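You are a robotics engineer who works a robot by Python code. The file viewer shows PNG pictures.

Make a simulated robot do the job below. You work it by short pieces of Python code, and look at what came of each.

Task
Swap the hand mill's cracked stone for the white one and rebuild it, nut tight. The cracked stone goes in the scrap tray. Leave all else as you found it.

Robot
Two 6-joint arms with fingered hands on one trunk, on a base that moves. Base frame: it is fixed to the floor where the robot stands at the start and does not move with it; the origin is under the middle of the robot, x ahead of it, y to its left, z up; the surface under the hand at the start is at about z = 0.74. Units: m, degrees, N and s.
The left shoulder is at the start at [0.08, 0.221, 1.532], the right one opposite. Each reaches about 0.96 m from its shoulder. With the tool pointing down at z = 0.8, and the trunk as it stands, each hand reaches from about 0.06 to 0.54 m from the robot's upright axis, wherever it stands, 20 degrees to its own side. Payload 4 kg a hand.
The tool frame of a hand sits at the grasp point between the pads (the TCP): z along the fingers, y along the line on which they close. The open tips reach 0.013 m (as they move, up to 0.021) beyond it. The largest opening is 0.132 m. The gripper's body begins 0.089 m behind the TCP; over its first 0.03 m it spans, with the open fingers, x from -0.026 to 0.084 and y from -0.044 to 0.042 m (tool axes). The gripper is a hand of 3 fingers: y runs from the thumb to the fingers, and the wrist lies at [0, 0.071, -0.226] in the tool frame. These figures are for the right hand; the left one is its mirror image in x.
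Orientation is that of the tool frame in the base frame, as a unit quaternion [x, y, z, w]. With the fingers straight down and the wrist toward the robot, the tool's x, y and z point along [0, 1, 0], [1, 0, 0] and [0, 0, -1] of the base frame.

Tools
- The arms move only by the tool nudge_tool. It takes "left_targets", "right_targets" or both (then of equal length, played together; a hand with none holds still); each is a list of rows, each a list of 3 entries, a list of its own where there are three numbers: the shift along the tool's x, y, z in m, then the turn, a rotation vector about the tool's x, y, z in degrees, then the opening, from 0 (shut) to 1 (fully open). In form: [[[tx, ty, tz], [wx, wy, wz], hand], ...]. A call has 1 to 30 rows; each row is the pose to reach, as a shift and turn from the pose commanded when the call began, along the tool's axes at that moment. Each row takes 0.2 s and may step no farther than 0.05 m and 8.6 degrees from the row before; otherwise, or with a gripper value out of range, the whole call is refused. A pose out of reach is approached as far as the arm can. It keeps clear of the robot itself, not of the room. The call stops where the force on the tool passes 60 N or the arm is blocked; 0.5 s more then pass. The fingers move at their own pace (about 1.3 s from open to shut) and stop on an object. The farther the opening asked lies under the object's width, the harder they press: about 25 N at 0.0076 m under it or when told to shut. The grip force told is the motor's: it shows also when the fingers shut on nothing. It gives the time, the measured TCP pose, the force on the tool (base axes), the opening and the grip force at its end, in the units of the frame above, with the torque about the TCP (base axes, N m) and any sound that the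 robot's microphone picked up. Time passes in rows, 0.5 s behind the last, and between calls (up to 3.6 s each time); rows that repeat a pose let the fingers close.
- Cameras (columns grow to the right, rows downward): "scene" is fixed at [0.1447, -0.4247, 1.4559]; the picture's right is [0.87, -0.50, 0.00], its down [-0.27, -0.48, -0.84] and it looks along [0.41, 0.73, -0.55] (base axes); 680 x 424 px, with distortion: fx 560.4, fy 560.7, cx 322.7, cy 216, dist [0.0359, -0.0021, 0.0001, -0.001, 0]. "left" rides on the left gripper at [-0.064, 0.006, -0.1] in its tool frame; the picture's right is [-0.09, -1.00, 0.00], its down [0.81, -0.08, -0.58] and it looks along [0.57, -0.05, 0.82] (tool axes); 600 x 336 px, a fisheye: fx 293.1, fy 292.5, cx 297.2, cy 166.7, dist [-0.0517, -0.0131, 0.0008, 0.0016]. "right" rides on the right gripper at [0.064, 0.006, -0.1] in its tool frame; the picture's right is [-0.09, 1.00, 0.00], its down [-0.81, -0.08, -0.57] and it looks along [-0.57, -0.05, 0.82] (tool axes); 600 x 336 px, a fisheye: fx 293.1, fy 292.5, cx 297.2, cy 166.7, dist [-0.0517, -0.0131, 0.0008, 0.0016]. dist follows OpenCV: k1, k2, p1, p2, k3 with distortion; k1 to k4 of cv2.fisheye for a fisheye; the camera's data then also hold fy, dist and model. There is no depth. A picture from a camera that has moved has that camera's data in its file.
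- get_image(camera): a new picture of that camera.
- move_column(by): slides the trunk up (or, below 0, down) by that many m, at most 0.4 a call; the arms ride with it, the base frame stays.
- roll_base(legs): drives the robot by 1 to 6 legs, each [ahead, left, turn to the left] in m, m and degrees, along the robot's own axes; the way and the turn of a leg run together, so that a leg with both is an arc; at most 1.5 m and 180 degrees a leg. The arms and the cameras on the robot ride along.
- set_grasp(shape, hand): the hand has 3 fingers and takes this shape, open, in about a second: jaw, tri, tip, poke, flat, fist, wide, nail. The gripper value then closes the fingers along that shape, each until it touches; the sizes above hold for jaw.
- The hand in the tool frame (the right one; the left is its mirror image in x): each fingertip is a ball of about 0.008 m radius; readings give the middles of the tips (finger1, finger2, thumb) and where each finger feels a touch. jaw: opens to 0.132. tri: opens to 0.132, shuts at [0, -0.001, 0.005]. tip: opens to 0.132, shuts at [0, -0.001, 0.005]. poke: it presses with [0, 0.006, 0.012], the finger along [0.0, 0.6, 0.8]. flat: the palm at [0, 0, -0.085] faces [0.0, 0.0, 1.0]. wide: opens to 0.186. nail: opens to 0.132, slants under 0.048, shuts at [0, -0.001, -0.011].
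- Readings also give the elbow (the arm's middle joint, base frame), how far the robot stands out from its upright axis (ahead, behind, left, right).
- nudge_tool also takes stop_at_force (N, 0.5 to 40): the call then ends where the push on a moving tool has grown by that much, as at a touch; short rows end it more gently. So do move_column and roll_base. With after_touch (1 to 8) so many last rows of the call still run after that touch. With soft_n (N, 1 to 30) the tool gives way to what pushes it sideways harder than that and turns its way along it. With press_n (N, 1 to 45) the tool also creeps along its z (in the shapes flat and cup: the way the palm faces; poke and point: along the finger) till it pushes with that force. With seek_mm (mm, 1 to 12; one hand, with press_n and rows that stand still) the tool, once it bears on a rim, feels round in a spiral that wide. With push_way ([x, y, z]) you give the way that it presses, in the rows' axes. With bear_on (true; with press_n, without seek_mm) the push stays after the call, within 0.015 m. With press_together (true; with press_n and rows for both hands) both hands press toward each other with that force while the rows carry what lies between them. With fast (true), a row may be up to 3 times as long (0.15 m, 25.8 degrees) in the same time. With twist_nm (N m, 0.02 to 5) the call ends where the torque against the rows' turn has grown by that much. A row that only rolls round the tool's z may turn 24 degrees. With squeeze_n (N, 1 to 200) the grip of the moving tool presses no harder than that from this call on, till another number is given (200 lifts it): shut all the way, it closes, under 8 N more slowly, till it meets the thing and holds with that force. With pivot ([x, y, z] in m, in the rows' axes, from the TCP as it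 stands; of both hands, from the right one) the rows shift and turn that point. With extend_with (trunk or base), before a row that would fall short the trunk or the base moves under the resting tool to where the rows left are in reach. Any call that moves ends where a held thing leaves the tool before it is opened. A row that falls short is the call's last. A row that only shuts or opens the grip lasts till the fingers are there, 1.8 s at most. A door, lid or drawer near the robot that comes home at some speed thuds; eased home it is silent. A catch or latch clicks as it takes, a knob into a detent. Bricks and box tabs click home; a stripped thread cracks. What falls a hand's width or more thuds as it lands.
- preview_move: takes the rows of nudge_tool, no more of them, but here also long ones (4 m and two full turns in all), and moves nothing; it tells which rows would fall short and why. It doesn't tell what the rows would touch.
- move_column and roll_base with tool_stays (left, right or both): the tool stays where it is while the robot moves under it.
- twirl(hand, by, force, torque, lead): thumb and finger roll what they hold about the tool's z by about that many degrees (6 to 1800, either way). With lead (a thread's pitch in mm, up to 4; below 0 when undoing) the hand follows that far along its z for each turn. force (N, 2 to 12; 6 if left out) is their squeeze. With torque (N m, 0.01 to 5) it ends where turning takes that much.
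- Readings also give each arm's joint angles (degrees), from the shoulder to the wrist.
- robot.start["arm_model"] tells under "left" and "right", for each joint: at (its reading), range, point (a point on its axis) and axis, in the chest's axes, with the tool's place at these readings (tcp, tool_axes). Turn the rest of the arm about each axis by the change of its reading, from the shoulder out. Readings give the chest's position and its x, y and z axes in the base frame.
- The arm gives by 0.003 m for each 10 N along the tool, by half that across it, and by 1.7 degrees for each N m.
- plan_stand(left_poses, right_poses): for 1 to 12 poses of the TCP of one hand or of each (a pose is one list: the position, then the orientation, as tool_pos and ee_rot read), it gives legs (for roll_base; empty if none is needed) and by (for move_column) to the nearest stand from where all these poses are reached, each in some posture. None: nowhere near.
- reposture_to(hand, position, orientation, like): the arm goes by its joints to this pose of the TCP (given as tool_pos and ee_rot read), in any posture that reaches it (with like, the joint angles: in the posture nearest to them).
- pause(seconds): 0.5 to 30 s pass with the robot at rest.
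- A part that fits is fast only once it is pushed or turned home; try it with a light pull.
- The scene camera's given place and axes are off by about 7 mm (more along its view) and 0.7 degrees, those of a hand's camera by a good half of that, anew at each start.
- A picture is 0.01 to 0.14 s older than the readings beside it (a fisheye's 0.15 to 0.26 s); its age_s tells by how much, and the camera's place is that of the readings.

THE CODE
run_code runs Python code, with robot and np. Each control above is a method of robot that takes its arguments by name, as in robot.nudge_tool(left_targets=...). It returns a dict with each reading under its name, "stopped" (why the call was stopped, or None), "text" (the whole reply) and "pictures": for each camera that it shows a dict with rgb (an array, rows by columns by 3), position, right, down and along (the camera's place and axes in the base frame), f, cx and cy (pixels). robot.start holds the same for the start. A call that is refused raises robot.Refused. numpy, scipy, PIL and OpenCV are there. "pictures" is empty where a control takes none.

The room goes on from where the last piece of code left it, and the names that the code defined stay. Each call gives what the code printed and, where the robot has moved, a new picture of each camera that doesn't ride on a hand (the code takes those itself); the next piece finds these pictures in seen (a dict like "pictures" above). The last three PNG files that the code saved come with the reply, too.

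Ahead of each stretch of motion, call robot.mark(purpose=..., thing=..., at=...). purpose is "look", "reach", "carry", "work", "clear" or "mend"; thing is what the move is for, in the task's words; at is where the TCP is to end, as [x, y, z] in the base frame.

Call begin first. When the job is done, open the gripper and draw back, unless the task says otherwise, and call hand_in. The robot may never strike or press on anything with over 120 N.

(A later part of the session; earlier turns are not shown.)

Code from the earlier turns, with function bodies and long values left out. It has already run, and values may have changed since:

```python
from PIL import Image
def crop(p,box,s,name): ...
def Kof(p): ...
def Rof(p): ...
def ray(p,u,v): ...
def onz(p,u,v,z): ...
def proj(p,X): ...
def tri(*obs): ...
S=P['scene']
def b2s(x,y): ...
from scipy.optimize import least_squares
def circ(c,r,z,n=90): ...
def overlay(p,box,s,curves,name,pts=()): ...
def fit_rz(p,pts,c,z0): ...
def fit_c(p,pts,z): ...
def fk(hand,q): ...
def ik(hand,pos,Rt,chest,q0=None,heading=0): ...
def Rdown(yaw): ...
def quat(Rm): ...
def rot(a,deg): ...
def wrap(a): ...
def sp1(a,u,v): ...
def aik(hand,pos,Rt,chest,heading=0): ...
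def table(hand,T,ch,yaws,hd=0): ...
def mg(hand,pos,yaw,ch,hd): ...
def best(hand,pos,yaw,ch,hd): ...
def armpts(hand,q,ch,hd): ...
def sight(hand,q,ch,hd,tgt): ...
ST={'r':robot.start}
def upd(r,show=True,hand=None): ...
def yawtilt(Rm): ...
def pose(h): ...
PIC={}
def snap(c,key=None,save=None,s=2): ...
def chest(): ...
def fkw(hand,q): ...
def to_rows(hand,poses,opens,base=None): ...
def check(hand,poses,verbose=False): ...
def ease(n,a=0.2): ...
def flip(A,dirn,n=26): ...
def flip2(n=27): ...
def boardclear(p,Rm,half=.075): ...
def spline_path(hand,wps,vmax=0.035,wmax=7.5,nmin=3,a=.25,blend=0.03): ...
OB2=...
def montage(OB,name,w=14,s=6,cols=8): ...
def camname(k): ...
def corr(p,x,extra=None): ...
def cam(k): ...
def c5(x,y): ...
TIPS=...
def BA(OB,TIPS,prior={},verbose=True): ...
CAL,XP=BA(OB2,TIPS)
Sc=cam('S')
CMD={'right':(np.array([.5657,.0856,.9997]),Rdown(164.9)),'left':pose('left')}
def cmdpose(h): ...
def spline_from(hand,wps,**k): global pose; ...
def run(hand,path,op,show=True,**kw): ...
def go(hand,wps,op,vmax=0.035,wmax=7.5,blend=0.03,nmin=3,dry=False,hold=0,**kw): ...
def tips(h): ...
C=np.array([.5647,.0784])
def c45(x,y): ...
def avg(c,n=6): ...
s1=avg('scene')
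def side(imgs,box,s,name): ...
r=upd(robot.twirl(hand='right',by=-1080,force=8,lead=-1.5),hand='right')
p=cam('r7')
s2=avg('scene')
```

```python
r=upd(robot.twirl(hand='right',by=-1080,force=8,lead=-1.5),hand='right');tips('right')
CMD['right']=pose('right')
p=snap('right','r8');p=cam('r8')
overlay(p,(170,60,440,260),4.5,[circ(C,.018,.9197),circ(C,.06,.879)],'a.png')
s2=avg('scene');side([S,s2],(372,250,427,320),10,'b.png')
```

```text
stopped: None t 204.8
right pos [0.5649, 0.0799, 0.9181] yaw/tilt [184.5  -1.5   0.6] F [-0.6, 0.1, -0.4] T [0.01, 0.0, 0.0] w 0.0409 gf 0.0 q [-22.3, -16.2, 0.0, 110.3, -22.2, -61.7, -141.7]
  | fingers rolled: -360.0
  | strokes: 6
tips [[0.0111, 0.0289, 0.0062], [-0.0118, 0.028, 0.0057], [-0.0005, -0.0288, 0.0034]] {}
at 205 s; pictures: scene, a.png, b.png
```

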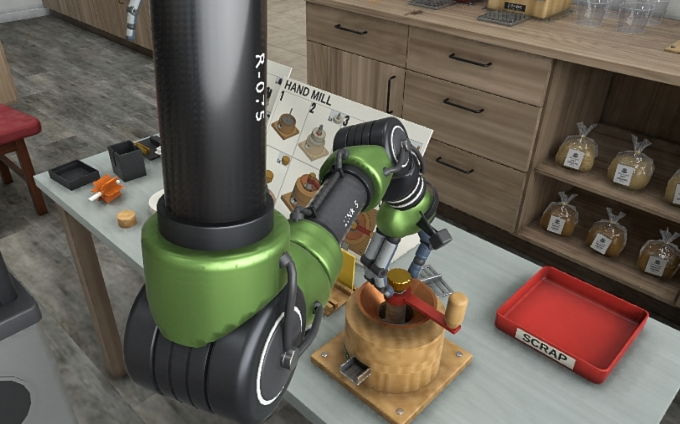

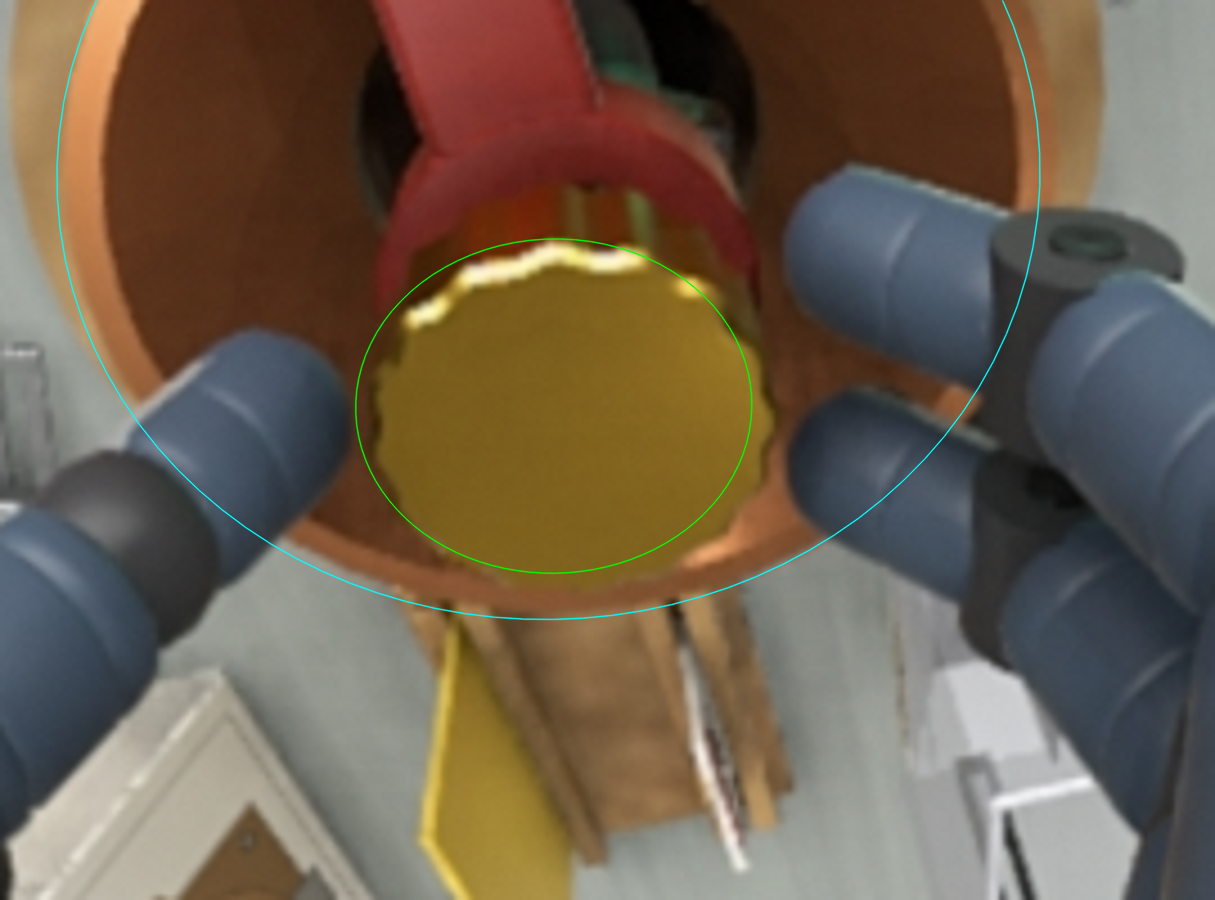

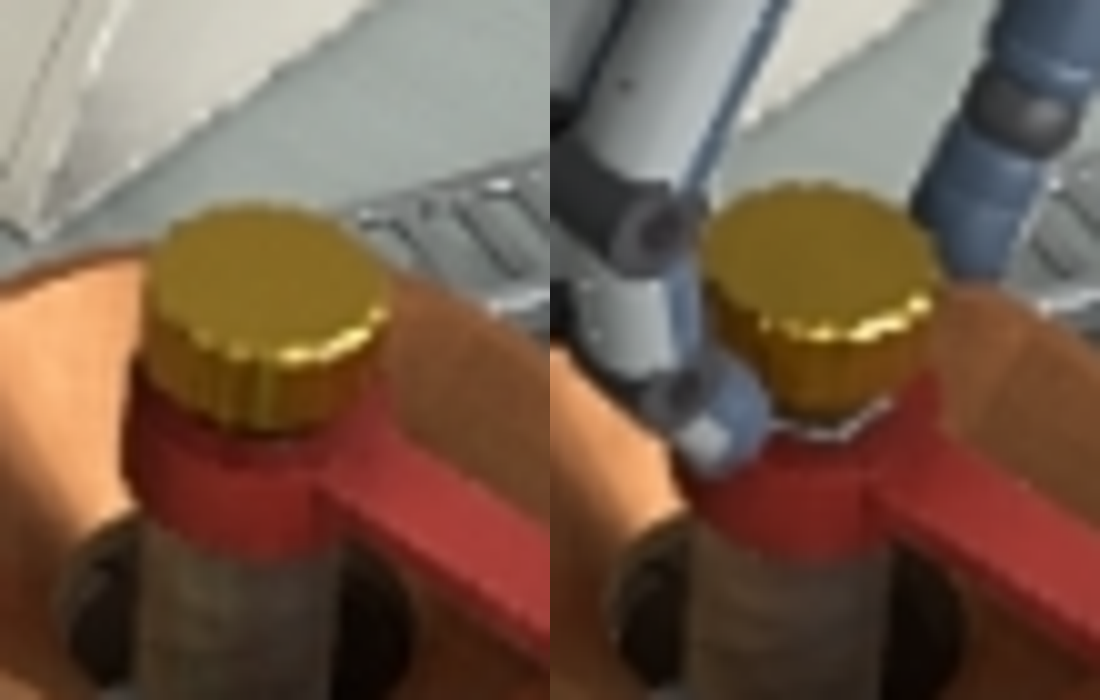

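```python
r=upd(robot.twirl(hand='right',by=-1080,force=8,lead=-2),hand='right');tips('right')
CMD['right']=pose('right')
p=snap('right','r9');p=cam('r9')
overlay(p,(170,60,440,260),4.5,[circ(C,.018,.9197),circ(C,.06,.879)],'a.png')
s2=avg('scene');side([S,s2],(372,250,427,320),10,'b.png')
```

```text
stopped: None t 268.0
right pos [0.564, 0.0788, 0.9195] yaw/tilt [183.6  -1.4   0.5] F [0.3, 0.5, 0.8] T [-0.01, -0.01, 0.03] w 0.0378 gf 0.1 q [-22.6, -16.3, 0.0, 110.5, -22.9, -62.2, -140.7]
  | fingers rolled: -360.0
  | strokes: 6
tips [[0.0121, 0.0273, 0.0063], [-0.0121, 0.0263, 0.0059], [-0.0005, -0.0288, 0.0034]] {}
at 268 s; pictures: scene, a.png, b.png
```

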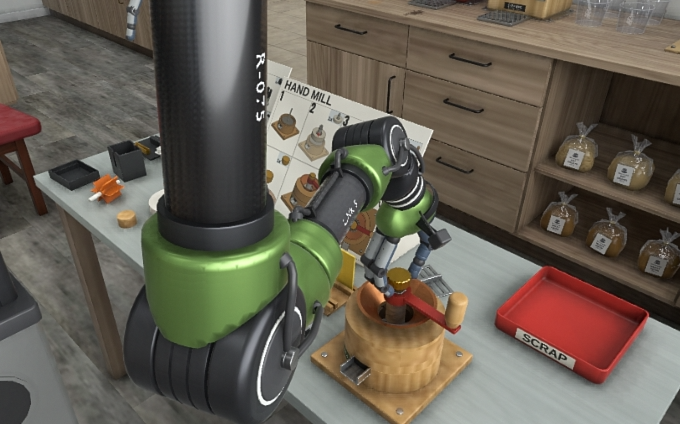

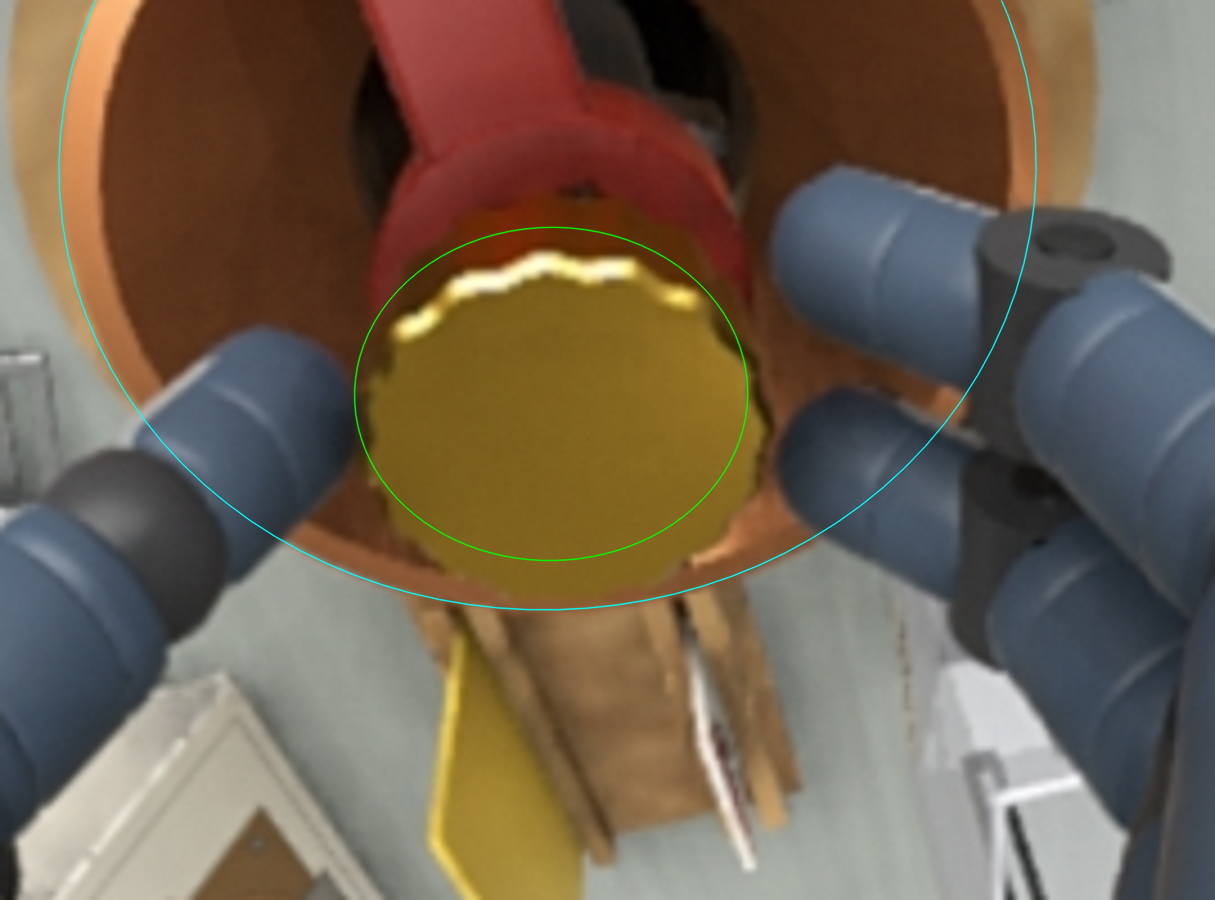

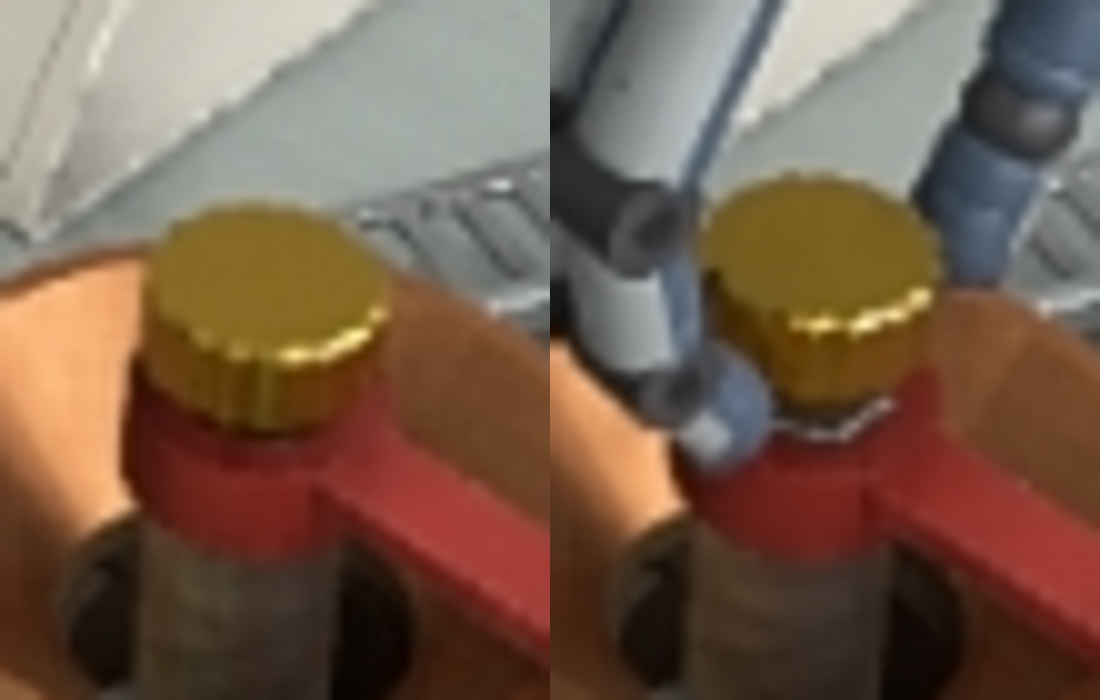

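```python
robot.mark(purpose='work',thing='nut',at=[.5645,.0785,.924])
r=go('right',[((.5645,.0785,.9225),Rdown(183))],.31,nmin=2)
r=upd(robot.twirl(hand='right',by=-1080,force=8,lead=-1.5),hand='right');tips('right')
CMD['right']=pose('right')
p=snap('right','r10');p=cam('r10')
overlay(p,(170,60,440,260),4.5,[circ(C,.018,.9197),circ(C,.06,.879)],'a.png')
s2=avg('scene');side([S,s2],(372,250,427,320),10,'b.png')
```

```text
n 2 min margin 32.3 max step 0.0015 0.8 max dq 1.1
stopped: None t 268.9
right pos [0.5629, 0.0792, 0.9214] yaw/tilt [183.2  -0.1  -0.1] F [0.2, -0.2, 0.6] T [0.0, 0.0, -0.02] w 0.0393 gf 0.0 q [-23.7, -16.8, 0.0, 111.1, -25.1, -62.3, -138.9]
  | right joints allow a turn about the tool's z of: [80.0, -20.0]
stopped: it has come off its thread and is still held t 299.8
right pos [0.564, 0.0791, 0.9272] yaw/tilt [182.8  -0.5   0.3] F [0.0, -0.2, -2.0] T [-0.02, -0.02, 0.0] w 0.0277 gf 8.1 q [-23.3, -16.6, 0.0, 111.9, -24.4, -63.3, -139.2]
  | right_touch: [[0.0088, 0.0171, 0.0049], [-0.0078, 0.0162, 0.004], [-0.0001, -0.0174, 0.0032]]
  | fingers rolled: -180.0
  | strokes: 3
  | stopped: it has come off its thread and is still held
tips [[0.0122, 0.0214, 0.0061], [-0.0121, 0.0208, 0.0048], [-0.0009, -0.023, 0.0037]] {'right_touch': [[0.0088, 0.0171, 0.0049], [-0.0078, 0.0162, 0.004], [-0.0001, -0.0174, 0.0032]]}
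at 300 s; pictures: scene, a.png, b.png
```

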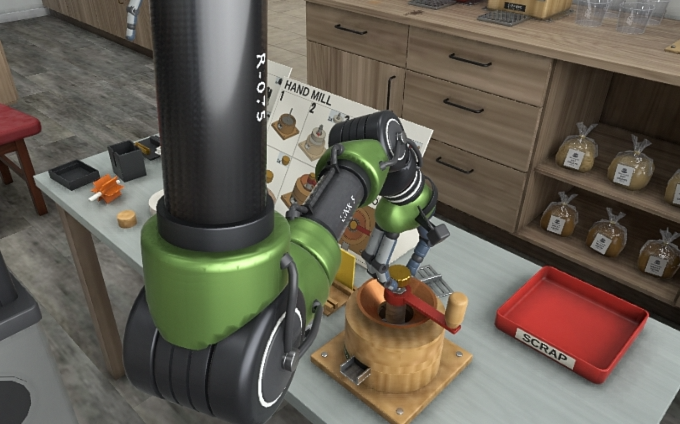

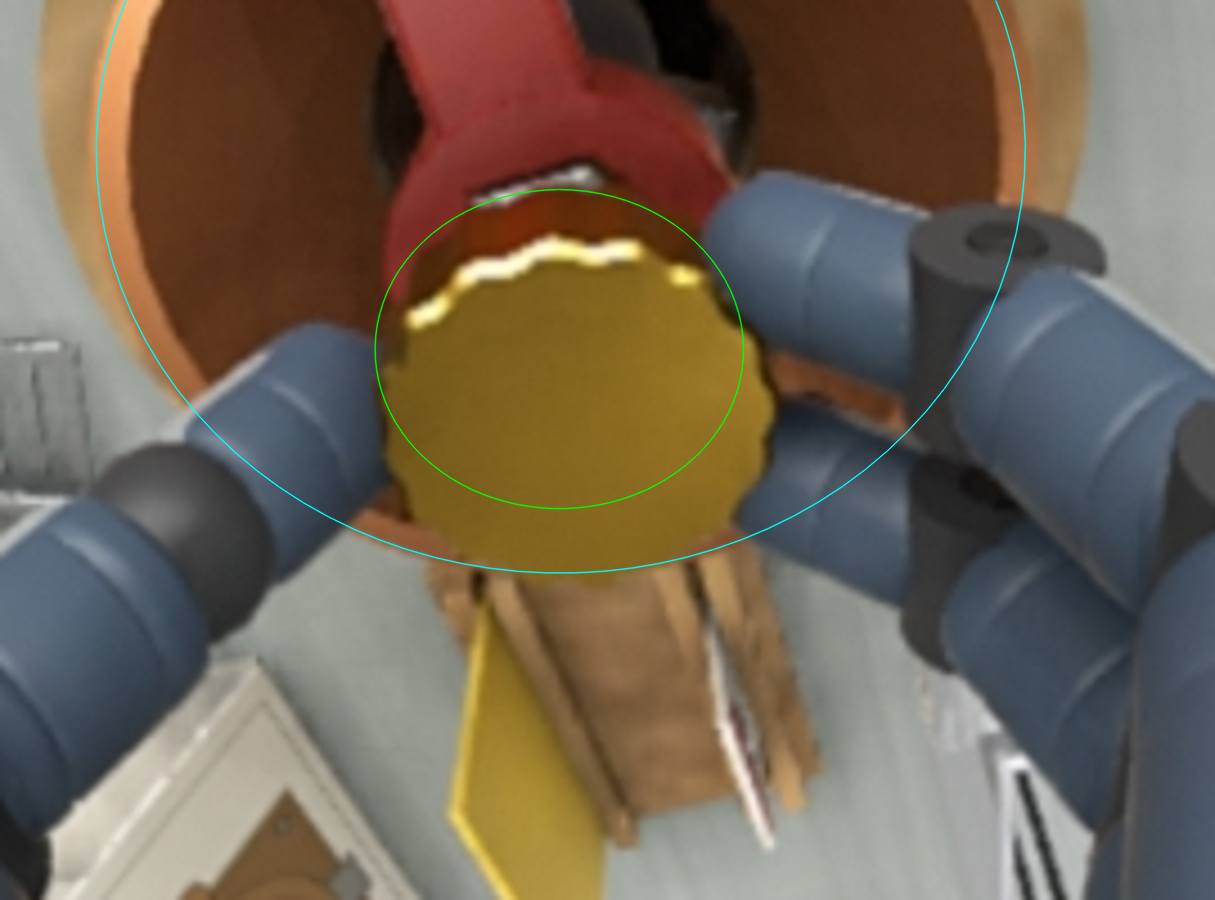

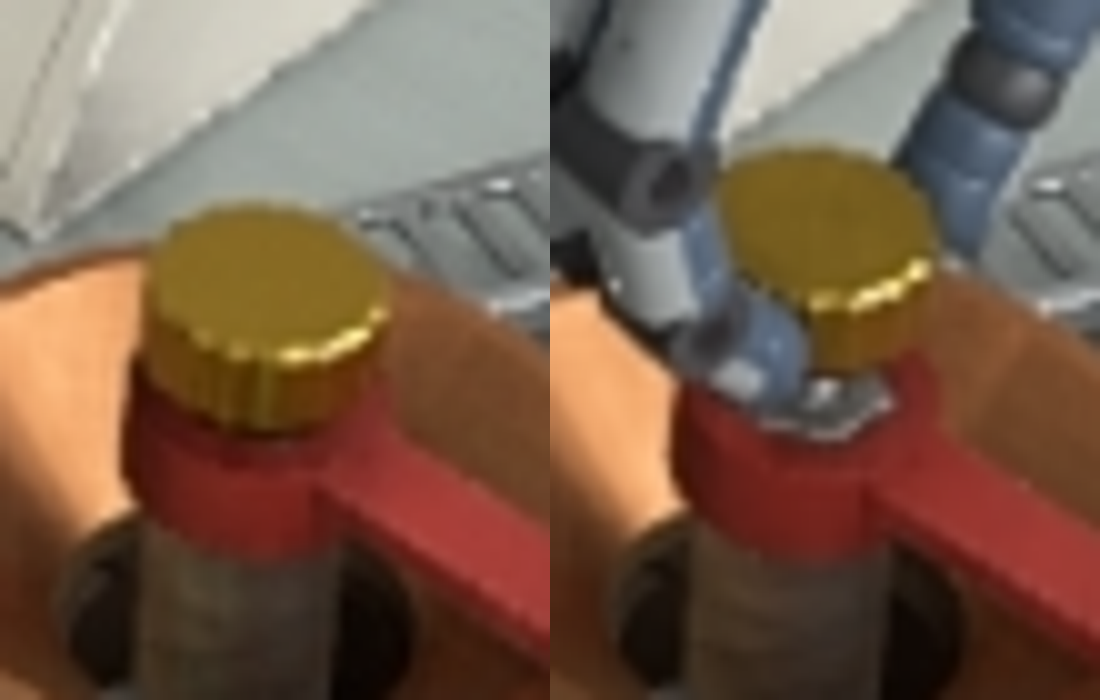

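```python
TO=np.array([.504,-.304]);TU=np.array([.964,.266]);TV=np.array([-.266,.964])
def tw(u,v): return TO+u*TU+v*TV
NUTP=tw(.065,.205);print(NUTP)
c0=CMD['right'][0]
wps=[((c0[0],c0[1],.975),Rdown(183)),((*NUTP,.975),Rdown(150)),((*NUTP,.775),Rdown(150))]
path=spline_from('right',wps,vmax=.035,wmax=7,blend=.03)
path+=[(np.array([*NUTP,z]),Rdown(150)) for z in(.767,.761,.757,.755,.755)]
ms=check('right',path,True)
robot.mark(purpose='carry',thing='nut',at=[*NUTP,.755])
if min(ms)>3:
    r=run('right',path,0.0,squeeze_n=10);tips('right')
    snap('right','r11','a.png')
    s3=avg('scene');PIC['S3']=s3;crop(s3,(360,255,480,345),10,'b.png')
```

```text
[ 0.5121 -0.0891]
[0.564 0.079 0.937] [183.  -0.   0.] [ -24.  -16.    0.  113.  -24.  -65. -140.] 32
[0.564 0.079 0.955] [183.  -0.   0.] [ -24.  -16.    0.  116.  -24.  -68. -141.] 31
[0.561 0.068 0.971] [181.   0.  -0.] [ -23.  -17.    0.  119.  -24.  -70. -142.] 28
[0.551 0.038 0.975] [175.   0.  -0.] [ -20.  -20.    0.  122.  -26.  -72. -138.] 25
[0.541 0.005 0.975] [168.   0.  -0.] [ -16.  -24.    0.  125.  -28.  -72. -135.] 22
[ 0.531 -0.028  0.975] [162.   0.  -0.] [ -11.  -27.    0.  127.  -29.  -72. -133.] 20
[ 0.521 -0.061  0.975] [155.   0.  -0.] [  -6.  -30.    0.  129.  -29.  -71. -132.] 18
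[ 0.514 -0.084  0.965] [150.   0.   0.] [  -1.  -32.    0.  128.  -30.  -69. -130.] 19
[ 0.512 -0.089  0.935] [150.   0.   0.] [   0.  -32.    0.  123.  -30.  -64. -128.] 24
[ 0.512 -0.089  0.901] [150.   0.   0.] [   0.  -31.    0.  117.  -32.  -59. -125.] 30
[ 0.512 -0.089  0.866] [150.   0.   0.] [   0.  -30.    0.  110.  -34.  -55. -122.] 36
[ 0.512 -0.089  0.832] [150.   0.   0.] [   0.  -28.    0.  103.  -36.  -51. -118.] 38
[ 0.512 -0.089  0.804] [150.   0.   0.] [   0.  -27.    0.   97.  -38.  -47. -115.] 39
[ 0.512 -0.089  0.785] [150.   0.   0.] [   1.  -25.    0.   93.  -40.  -45. -112.] 41
[ 0.512 -0.089  0.775] [150.   0.   0.] [   1.  -24.    0.   91.  -41.  -44. -111.] 42
[ 0.512 -0.089  0.767] [150.   0.   0.] [   1.  -24.    0.   89.  -42.  -43. -109.] 42
[ 0.512 -0.089  0.761] [150.   0.   0.] [   1.  -23.    0.   87.  -43.  -42. -108.] 43
[ 0.512 -0.089  0.757] [150.   0.   0.] [   1.  -23.    0.   86.  -43.  -41. -108.] 43
[ 0.512 -0.089  0.755] [150.   0.   0.] [   1.  -23.    0.   86.  -44.  -41. -107.] 43
[ 0.512 -0.089  0.755] [150.   0.   0.] [   1.  -23.    0.   86.  -44.  -41. -107.] 43
n 20 min margin 18.4 max step 0.0345 6.5 max dq 7.0
stopped: None t 303.9
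right pos [0.5135, -0.0892, 0.7591] yaw/tilt [150.1   0.3   0. ] F [-0.9, -2.1, 7.7] T [0.06, 0.03, 0.0] w 0.0281 gf 10.5 q [1.3, -23.2, 0.0, 86.7, -43.1, -40.5, -108.2]
  | right_touch: [[0.008, 0.0136, 0.004], [-0.0087, 0.017, 0.0044], [0.0009, -0.0172, 0.0036]]
  | right joints allow a turn about the tool's z of: [300.0, -20.0]
  (cmd resynced)
tips [[0.0122, 0.0171, 0.0052], [-0.0122, 0.0222, 0.0047], [-0.0009, -0.023, 0.0037]] {'right_touch': [[0.008, 0.0136, 0.004], [-0.0087, 0.017, 0.0044], [0.0009, -0.0172, 0.0036]]}
at 304 s; pictures: scene, a.png, b.png
```

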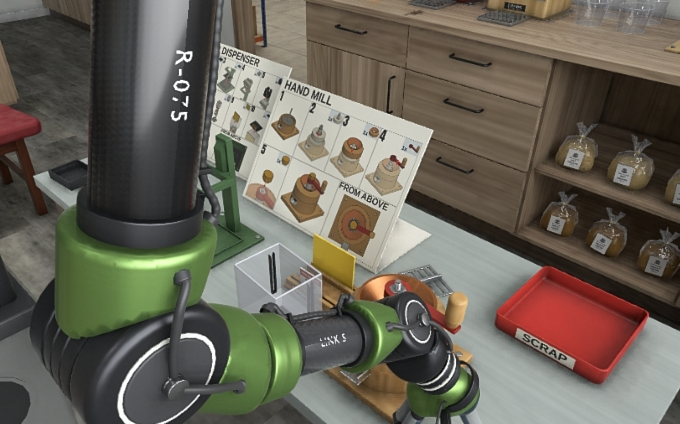

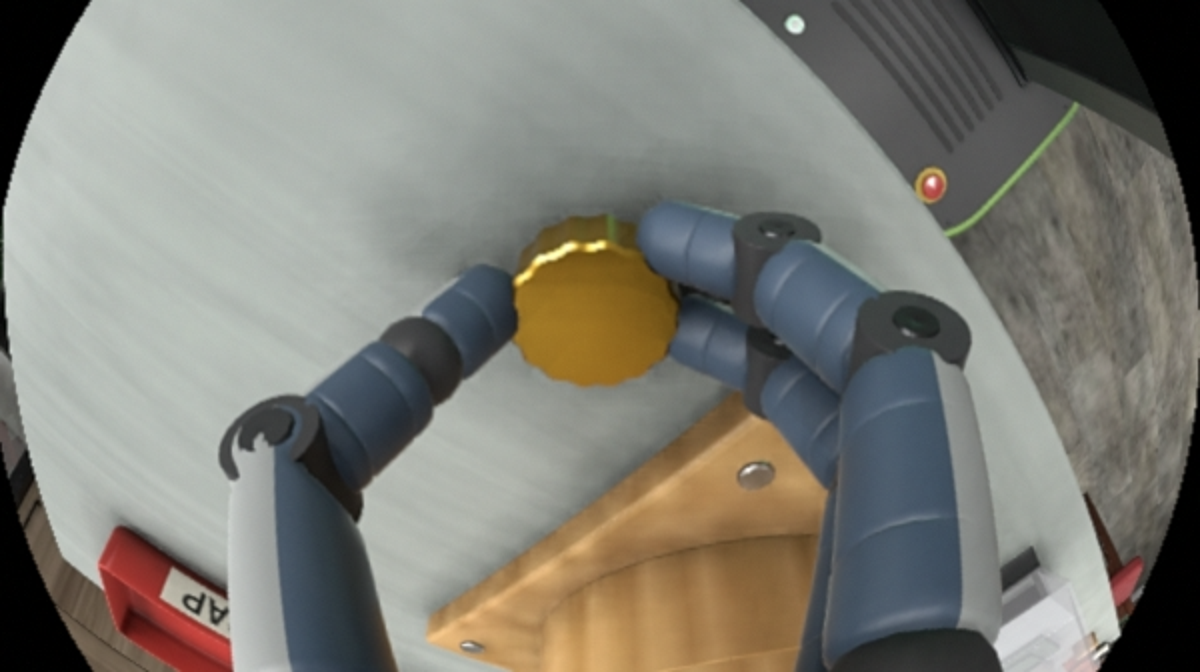

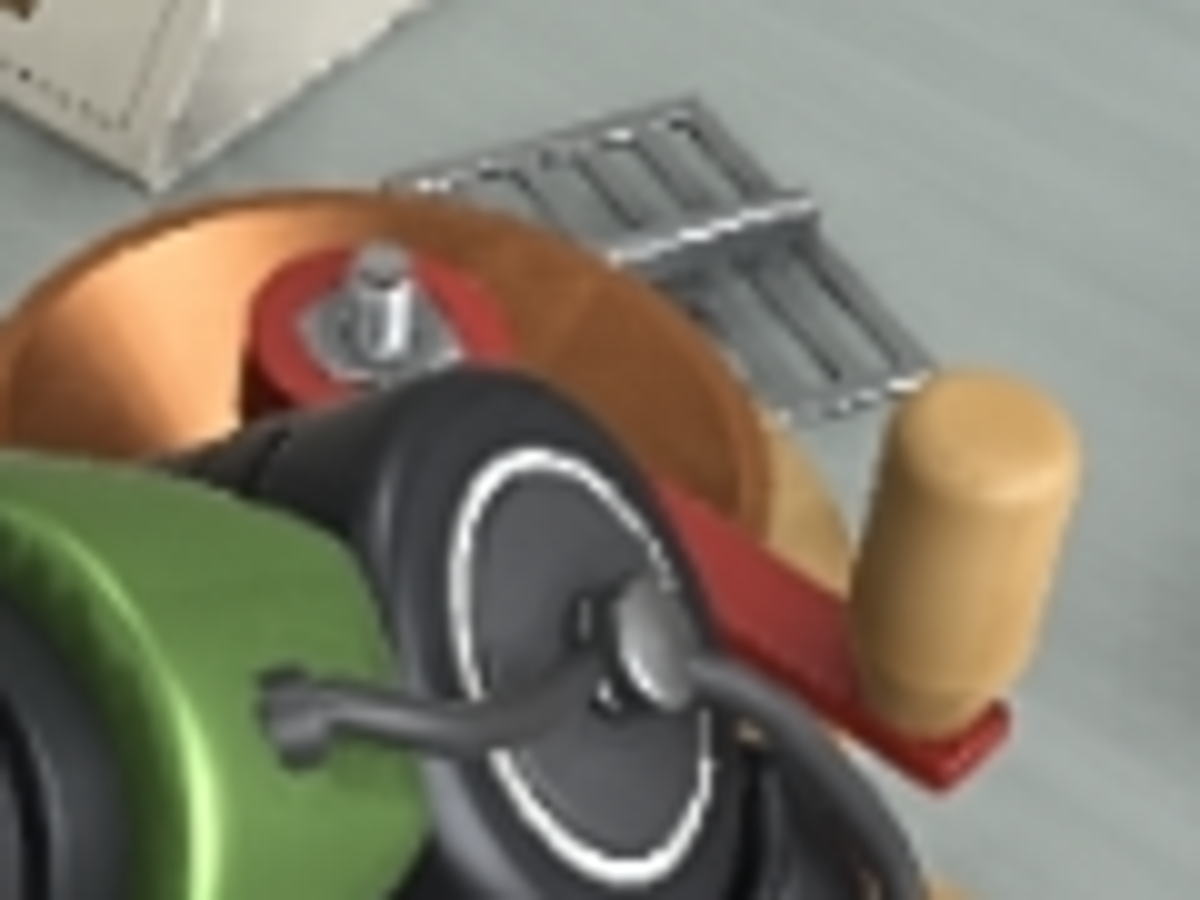

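```python
p=cam('r11');crop(p,(230,80,370,220),8,'a.png')
def c2(x,y): return x/2-.5,y/2-.5
pts=[c2(*q) for q in[(513,300),(520,345),(555,375),(595,386),(640,375),(672,345),(678,305),(655,268),(612,244),(570,243),(530,265)]]
for z in(.756,.76,.764): print(z,fit_c(p,pts,z))
print(tri((cam('r11'),*c2(756,475)),(Sc,*c2(799,823))),onz(p,*c2(756,475),.7586),onz(p,*c2(472,647),.7586))
print('spindle top',[onz(Sc,360+383/10-.5,255+263/10-.5,z) for z in(.91,.914,.918)])
```

```text
0.756 (array([ 0.5159, -0.0829,  0.0185]), np.float64(0.0006995399880960484))
0.76 (array([ 0.5143, -0.0851,  0.0178]), np.float64(0.000672986739711539))
0.764 (array([ 0.5128, -0.0873,  0.0171]), np.float64(0.000646433491342583))
(array([ 0.5078, -0.0201,  0.7618]), [0.0005262117387506048, 0.0005262117387505309]) [ 0.5083 -0.0167  0.7586] [0.6584 0.0249 0.7586]
spindle top [array([0.5674, 0.0819, 0.91  ]), array([0.5643, 0.0781, 0.914 ]), array([0.5613, 0.0744, 0.918 ])]
at 304 s; pictures: a.png
```

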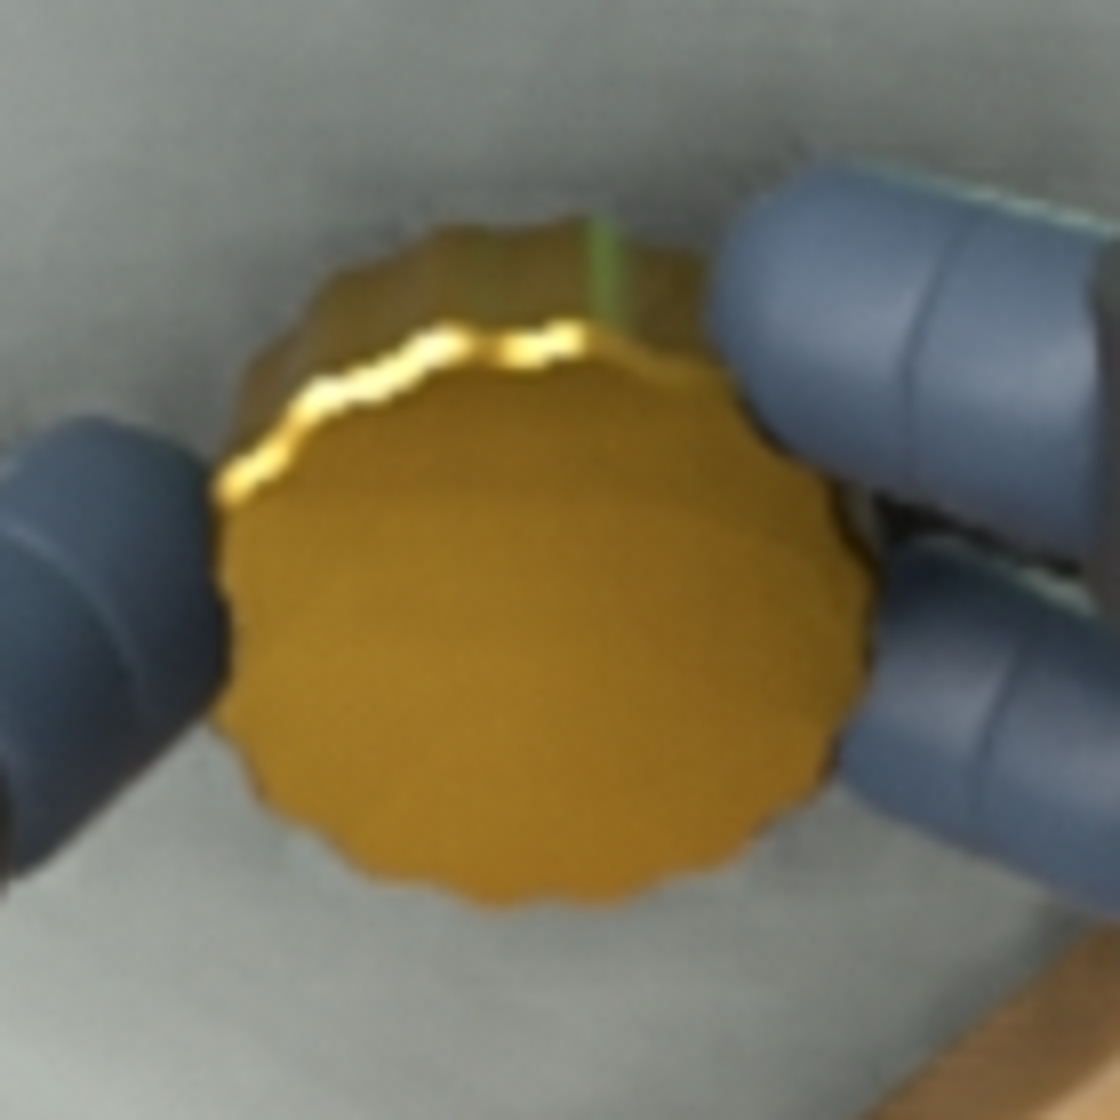

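```python
robot.mark(purpose='clear',thing='nut',at=[*NUTP,.80])
CMD['right']=(np.array([*NUTP,.7555]),Rdown(150))
r=run('right',[(np.array([*NUTP,.758]),Rdown(150))]*2,[.36,.42]);
p=snap('right','r12','a.png')
robot.mark(purpose='reach',thing='crank',at=[*C,.96])
r=go('right',[((*NUTP,.98),Rdown(152)),((*C,.98),Rdown(195.3)),((*C,.955),Rdown(195.3))],(.42,.46),vmax=.04)
p=snap('right','r13');p=cam('r13')
overlay(p,(190,0,410,200),5.5,[circ(C,.02,.90),circ(C,.02,.884),circ(C,.004,.914),circ(C,.06,.879)],'b.png')
s3=avg('scene');PIC['S3']=s3;crop(s3,(360,255,480,345),10,'c.png')
```

```text
stopped: None t 305.2
right pos [0.5126, -0.0899, 0.7574] yaw/tilt [150.    0.3   0. ] F [0.0, 0.0, -0.1] T [0.02, 0.0, -0.01] w 0.0554 gf 0.0 q [1.2, -23.3, 0.0, 86.6, -43.3, -40.6, -107.9]
  | right joints allow a turn about the tool's z of: [300.0, -20.0]
n 15 min margin 14.5 max step 0.0389 7.3 max dq 8.0
stopped: None t 308.8
right pos [0.5665, 0.0778, 0.9577] yaw/tilt [195.5   0.1  -0.1] F [-0.3, -0.1, -0.7] T [-0.02, -0.04, -0.02] w 0.0601 gf 0.1 q [-20.5, -17.6, 0.0, 117.5, -14.6, -62.3, -157.3]
  | right joints allow a turn about the tool's z of: [90.0, -10.0]
at 309 s; pictures: scene, a.png, b.png, c.png
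```

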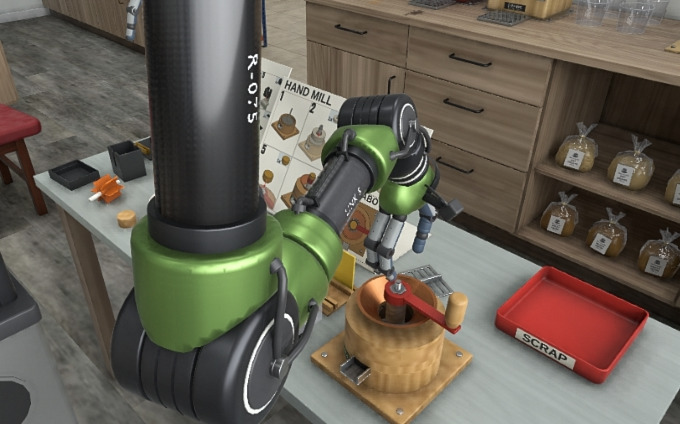

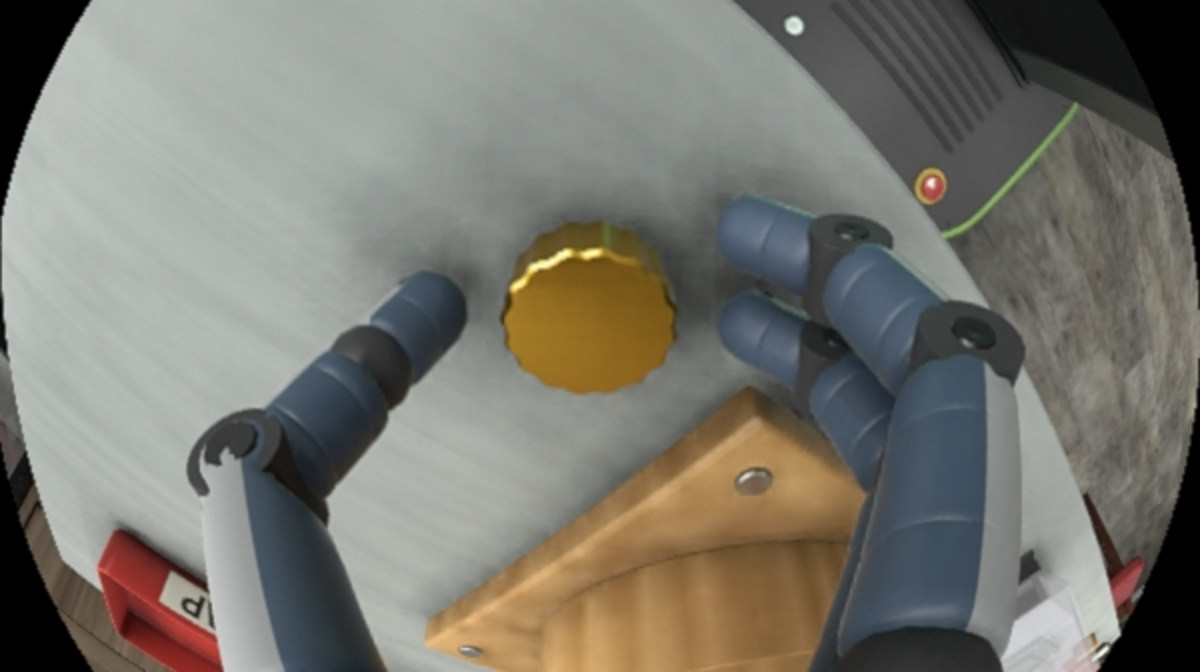

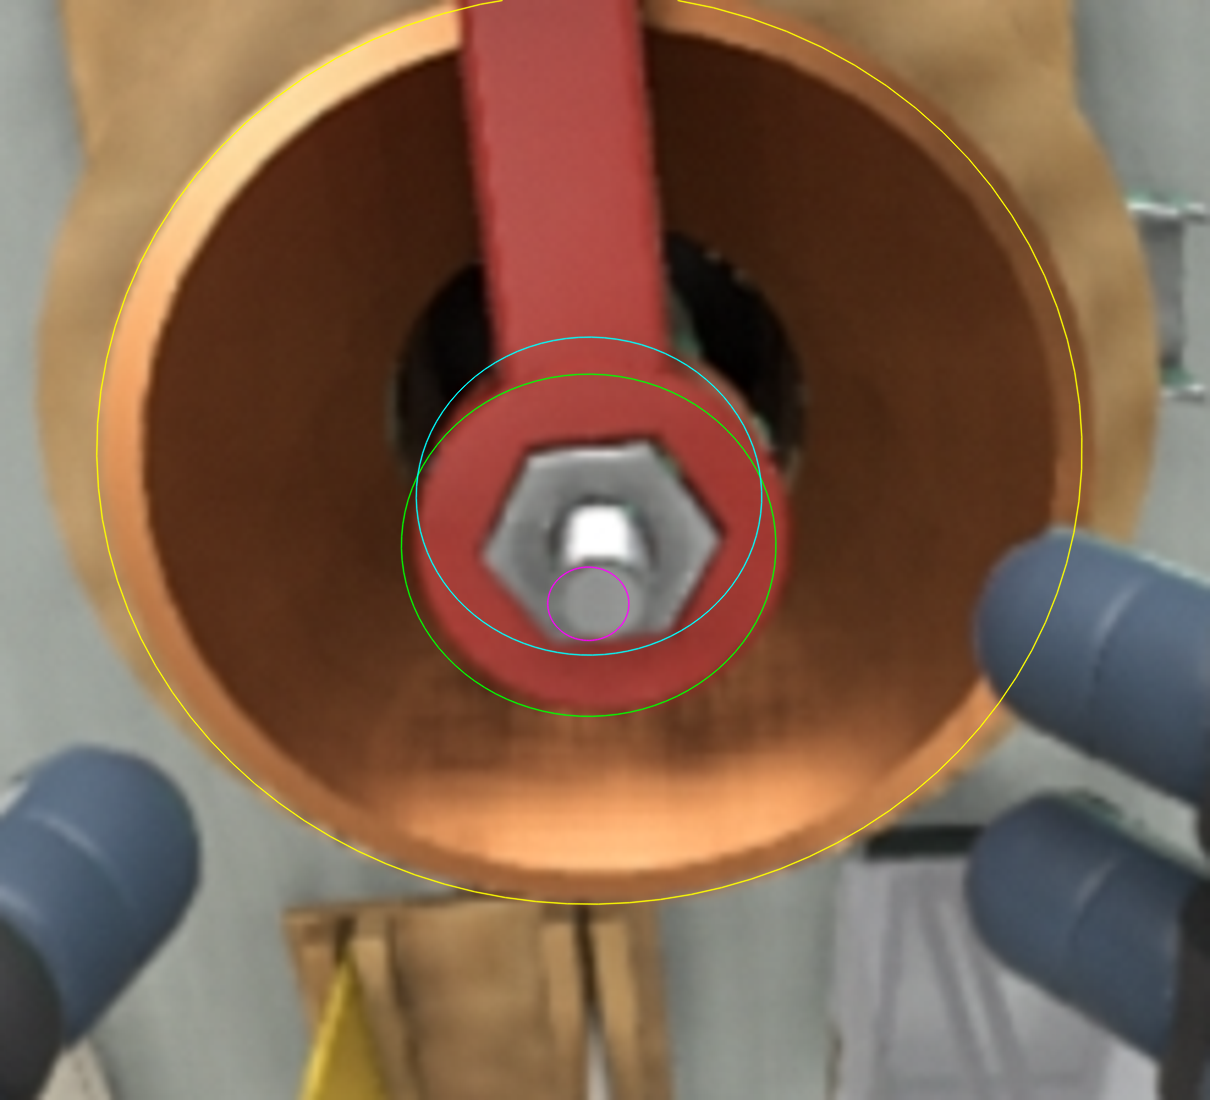

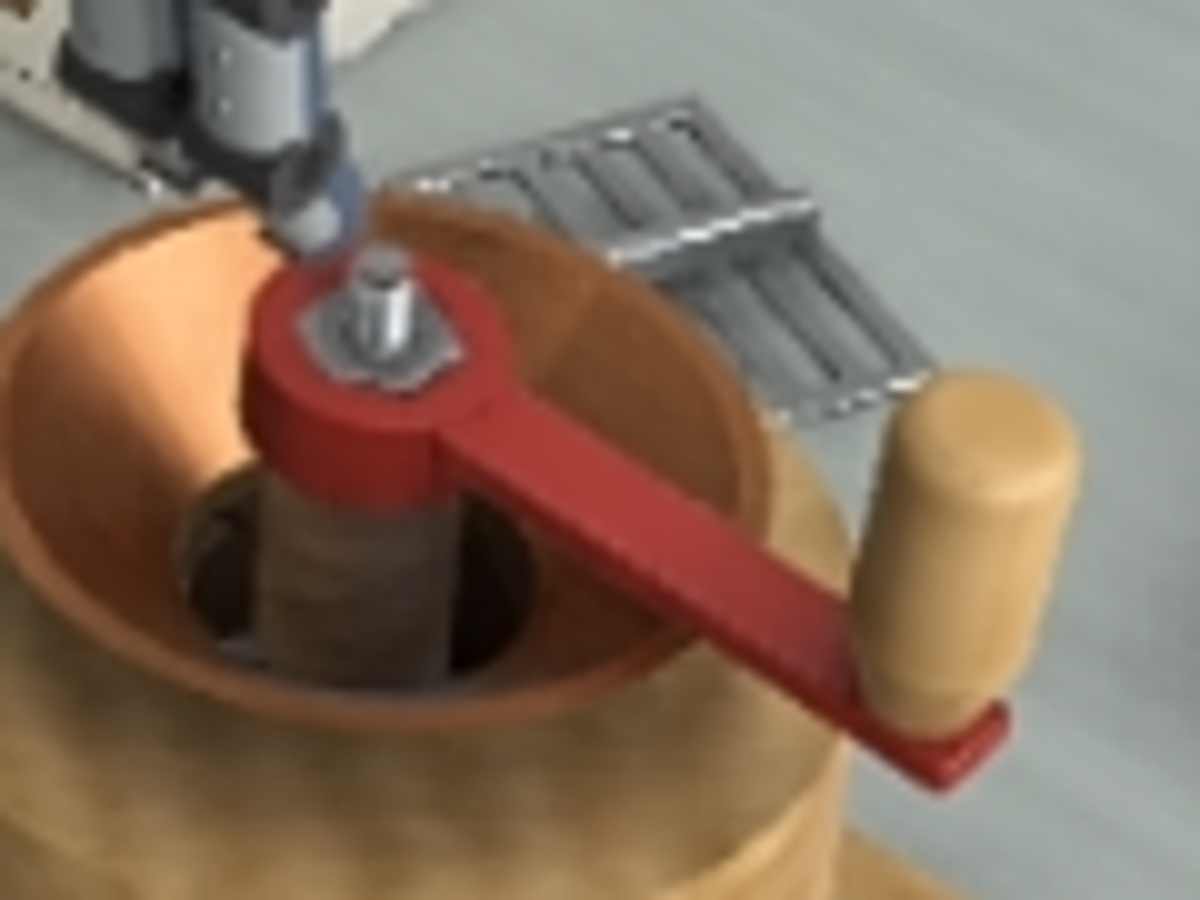

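```python
def c55(x,y): return 190+x/5.5-.5,y/5.5-.5
def to2(uv): return (2*(uv[0]+.5),2*(uv[1]+.5))
OB2['r11']=dict(B2=(756,475),B3=(472,647));OB2['r12']=dict(B2=(754,481),B3=(470,651))
OB2['r13']=dict(SP=to2(c55(597,602)),HX=to2(c55(602,541)))
OB2['S'].update(SP=to2((360+383/10-.5,255+263/10-.5)),HX=to2((360+382/10-.5,255+335/10-.5)))
ft=ST['r']['right_fingertips'];print(ft)
TIPS+=[('r13',[.012,(ft[0][1]+ft[1][1])/2,.0048],c55(1070,620)),('r13',[-.012,(ft[0][1]+ft[1][1])/2,.0048],c55(1052,878)),('r13',[0,ft[2][1],.0045],c55(108,838))]
src=None
def BA(OB,TIPS,verbose=True,axis=('N','SP','HX')):
    names=sorted({n for d in OB.values() for n in d});keys=list(OB)
    X0=[]
    for n in names:
        ob=[(cam(k),d[n][0]/2-.5,d[n][1]/2-.5) for k,d in OB.items() if n in d]
        X0.append(tri(*ob)[0] if len(ob)>1 else onz(*ob[0],.76))
    cn=['right','left','scene'];nk=len(keys)
    def un(x): return {c:x[6*i:6*i+6] for i,c in enumerate(cn)},x[18:18+6*nk].reshape(-1,6),dict(zip(names,x[18+6*nk:].reshape(-1,3)))
    def f(x):
        c,e,X=un(x);r=[]
        for i,k in enumerate(keys):
            p=corr(PIC[k],c[camname(k)],e[i] if k[0]!='S' else None);ns=list(OB[k])
            r+=list(((proj(p,[X[n] for n in ns])-(np.array([OB[k][n] for n in ns])/2-.5))/.5).ravel())
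            r+=list(e[i]/np.array([.0008]*3+[.002]*3))
        for k,t,uv in TIPS:
            tp,tR=PIC[k]['tool'];p=dict(PIC[k]);sg=1 if k[0]=='r' else -1;p['position']=tp+tR@np.array([.064*sg,.006,-.1]);p=corr(p,c[camname(k)]);r+=list((proj(p,tp+tR@np.array(t))[0]-uv)/1.5)
        for n in cn: r+=list(c[n]/(np.array([.003]*3+[.005]*3)*(1.8 if n=='scene' else 1)))
        zs=[X[n][2] for n in('B1','B2','B3','B4')];r+=list((np.array(zs)-np.mean(zs))/.0003)
        r+=list((X['B1']+X['B3']-X['B2']-X['B4'])[:2]/.0003)
        for n in axis: r+=list(((X['B1']+X['B3'])/2-X[n])[:2]/.0003)
        r.append((X['TR1'][2]-X['TR2'][2])/.0005)
        return np.array(r)
    s=least_squares(f,np.r_[np.concatenate([CAL[c] for c in cn]),np.zeros(6*nk),np.ravel(X0)],loss='soft_l1',f_scale=2,x_scale=.01,max_nfev=25)
    c,e,X=un(s.x)
    if verbose:
        print('rms',np.sqrt(np.mean(s.fun**2)),'max',np.abs(s.fun).max())
        for n in cn: print(n,c[n][:3],np.degrees(c[n][3:]))
        for n in names: print(n,X[n])
        print(dict(zip(keys,np.round(e[:,:3]*1000,1))))
    return c,X
CAL,XP=BA(OB2,TIPS)
def tcam(k):
    "camera in the tool frame"
    p=dict(PIC[k]);sg=1 if k[0]=='r' else -1
    al=np.array([-.5718*sg,-.0532,.8187]);rt=np.array([-.0929,.9957*sg,-.0002]);al/=np.linalg.norm(al);rt-=al*(rt@al);rt/=np.linalg.norm(rt)
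    p['position']=np.array([.064*sg,.006,-.1]);p['along']=al;p['right']=rt;p['down']=np.cross(al,rt);return corr(p,CAL[camname(k)])
p=cam('r13');hx=np.array([onz(p,*c55(*q),XP['HX'][2])[:2] for q in[(483,553),(528,455),(650,441),(721,538),(672,629),(552,641)]]);hc=hx.mean(0)
print(hc,np.linalg.norm(hx-hc,axis=1),np.degrees(np.arctan2(*(hx-hc).T[::-1]))%60)
print('spindle in tool',onz(tcam('r13'),*c55(597,602),PIC['r13']['tool'][0][2]-XP['SP'][2]))
print('nut in tool r10',fit_c(tcam('r10'),[c45(*q) for q in[(383,375),(390,450),(460,545),(590,586),(700,545),(765,470),(777,405),(745,320),(690,268),(630,243),(550,240),(460,270),(410,312)]],-.0035))
```

```text
[[0.0122, 0.0378, 0.0063], [-0.0121, 0.0382, 0.0059], [0.0003, -0.0392, 0.0047]]
rms 0.4846502772791287 max 1.5205516145332467
right [ 0.0005  0.0023 -0.0019] [0.0663 0.0669 0.1857]
left [-0.  0.  0.] [-0. -0. -0.]
scene [0.0033 0.002  0.0016] [-0.0827  0.022   0.0916]
B1 [0.468  0.1327 0.7582]
B2 [ 0.51   -0.0175  0.7581]
B3 [0.6604 0.0238 0.7582]
B4 [0.6182 0.174  0.7582]
BF [0.8511 0.3301 0.7421]
HX [0.5641 0.078  0.8988]
N [0.5645 0.0784 0.9186]
SP [0.5643 0.0784 0.9137]
TR1 [ 0.5031 -0.3034  0.7394]
TR2 [ 1.0557 -0.1513  0.7394]
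{'r0': array([ 0. , -0.1,  0.5]), 'r1': array([ 0.4,  0.2, -0.1]), 'r2': array([-0.1, -0.5, -0.4]), 'r3': array([-0.5,  0.2,  0.4]), 'r4': array([-0.7,  0.5, -0.2]), 'S': array([-0., -0.,  0.]), 'r11': array([ 0.6, -0.3,  0.3]), 'r12': array([ 0.4, -0.2, -0.5]), 'r13': array([-0.2,  0.3,  0.1])}
[0.5643 0.0776] [0.0126 0.0127 0.0128 0.0128 0.0127 0.0128] [14.45   16.7441 16.6615 13.3768 17.4912 15.1231]
spindle in tool [-0.001   0.0012  0.044 ]
nut in tool r10 (array([0.0002, 0.0011, 0.018 ]), np.float64(0.0007986373392836858))
at 309 s; pictures: none, as the robot has not moved
```

```python
C=np.array([.5642,.0781]);HEX0=15.6
robot.mark(purpose='reach',thing='crank',at=[.5645,.0781,.897])
r=go('right',[((.5642,.0781,.897),Rdown(195.4))],(.46,.38),vmax=.022)
g=CMD['right'];r=run('right',[g,g],[0,0],squeeze_n=22);tips('right')
p=snap('right','r14');p=cam('r14')
overlay(p,(170,0,440,240),4.5,[circ(C,.02,.899),circ(C,.02,.883),circ(C,.004,.914)],'a.png')
s3=avg('scene');crop(s3,(360,255,480,345),10,'b.png')
```

```text
n 4 min margin 15.6 max step 0.0176 0.2 max dq 3.0
stopped: None t 310.3
right pos [0.5637, 0.0762, 0.8978] yaw/tilt [195.5   0.1  -0.1] F [-0.5, 0.2, 0.4] T [0.01, -0.05, 0.03] w 0.0503 gf 0.2 q [-20.4, -17.7, 0.0, 107.7, -16.3, -52.6, -154.2]
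  | right joints allow a turn about the tool's z of: [100.0, -10.0]
stopped: None t 312.0
right pos [0.564, 0.0761, 0.8976] yaw/tilt [195.4   0.1  -0.1] F [0.4, -0.9, 0.8] T [-0.02, 0.05, -0.05] w 0.0317 gf 17.5 q [-20.4, -17.7, 0.0, 107.6, -16.3, -52.7, -154.1]
  | right_touch: [[0.0089, 0.0144, 0.0055], [-0.0089, 0.0167, 0.0044], [-0.0012, -0.02, 0.0035]]
  | right joints allow a turn about the tool's z of: [100.0, -10.0]
tips [[0.0123, 0.0196, 0.0047], [-0.0125, 0.0217, 0.0054], [-0.0002, -0.0261, 0.004]] {'right_touch': [[0.0089, 0.0144, 0.0055], [-0.0089, 0.0167, 0.0044], [-0.0012, -0.02, 0.0035]]}
at 312 s; pictures: scene, a.png, b.png
```

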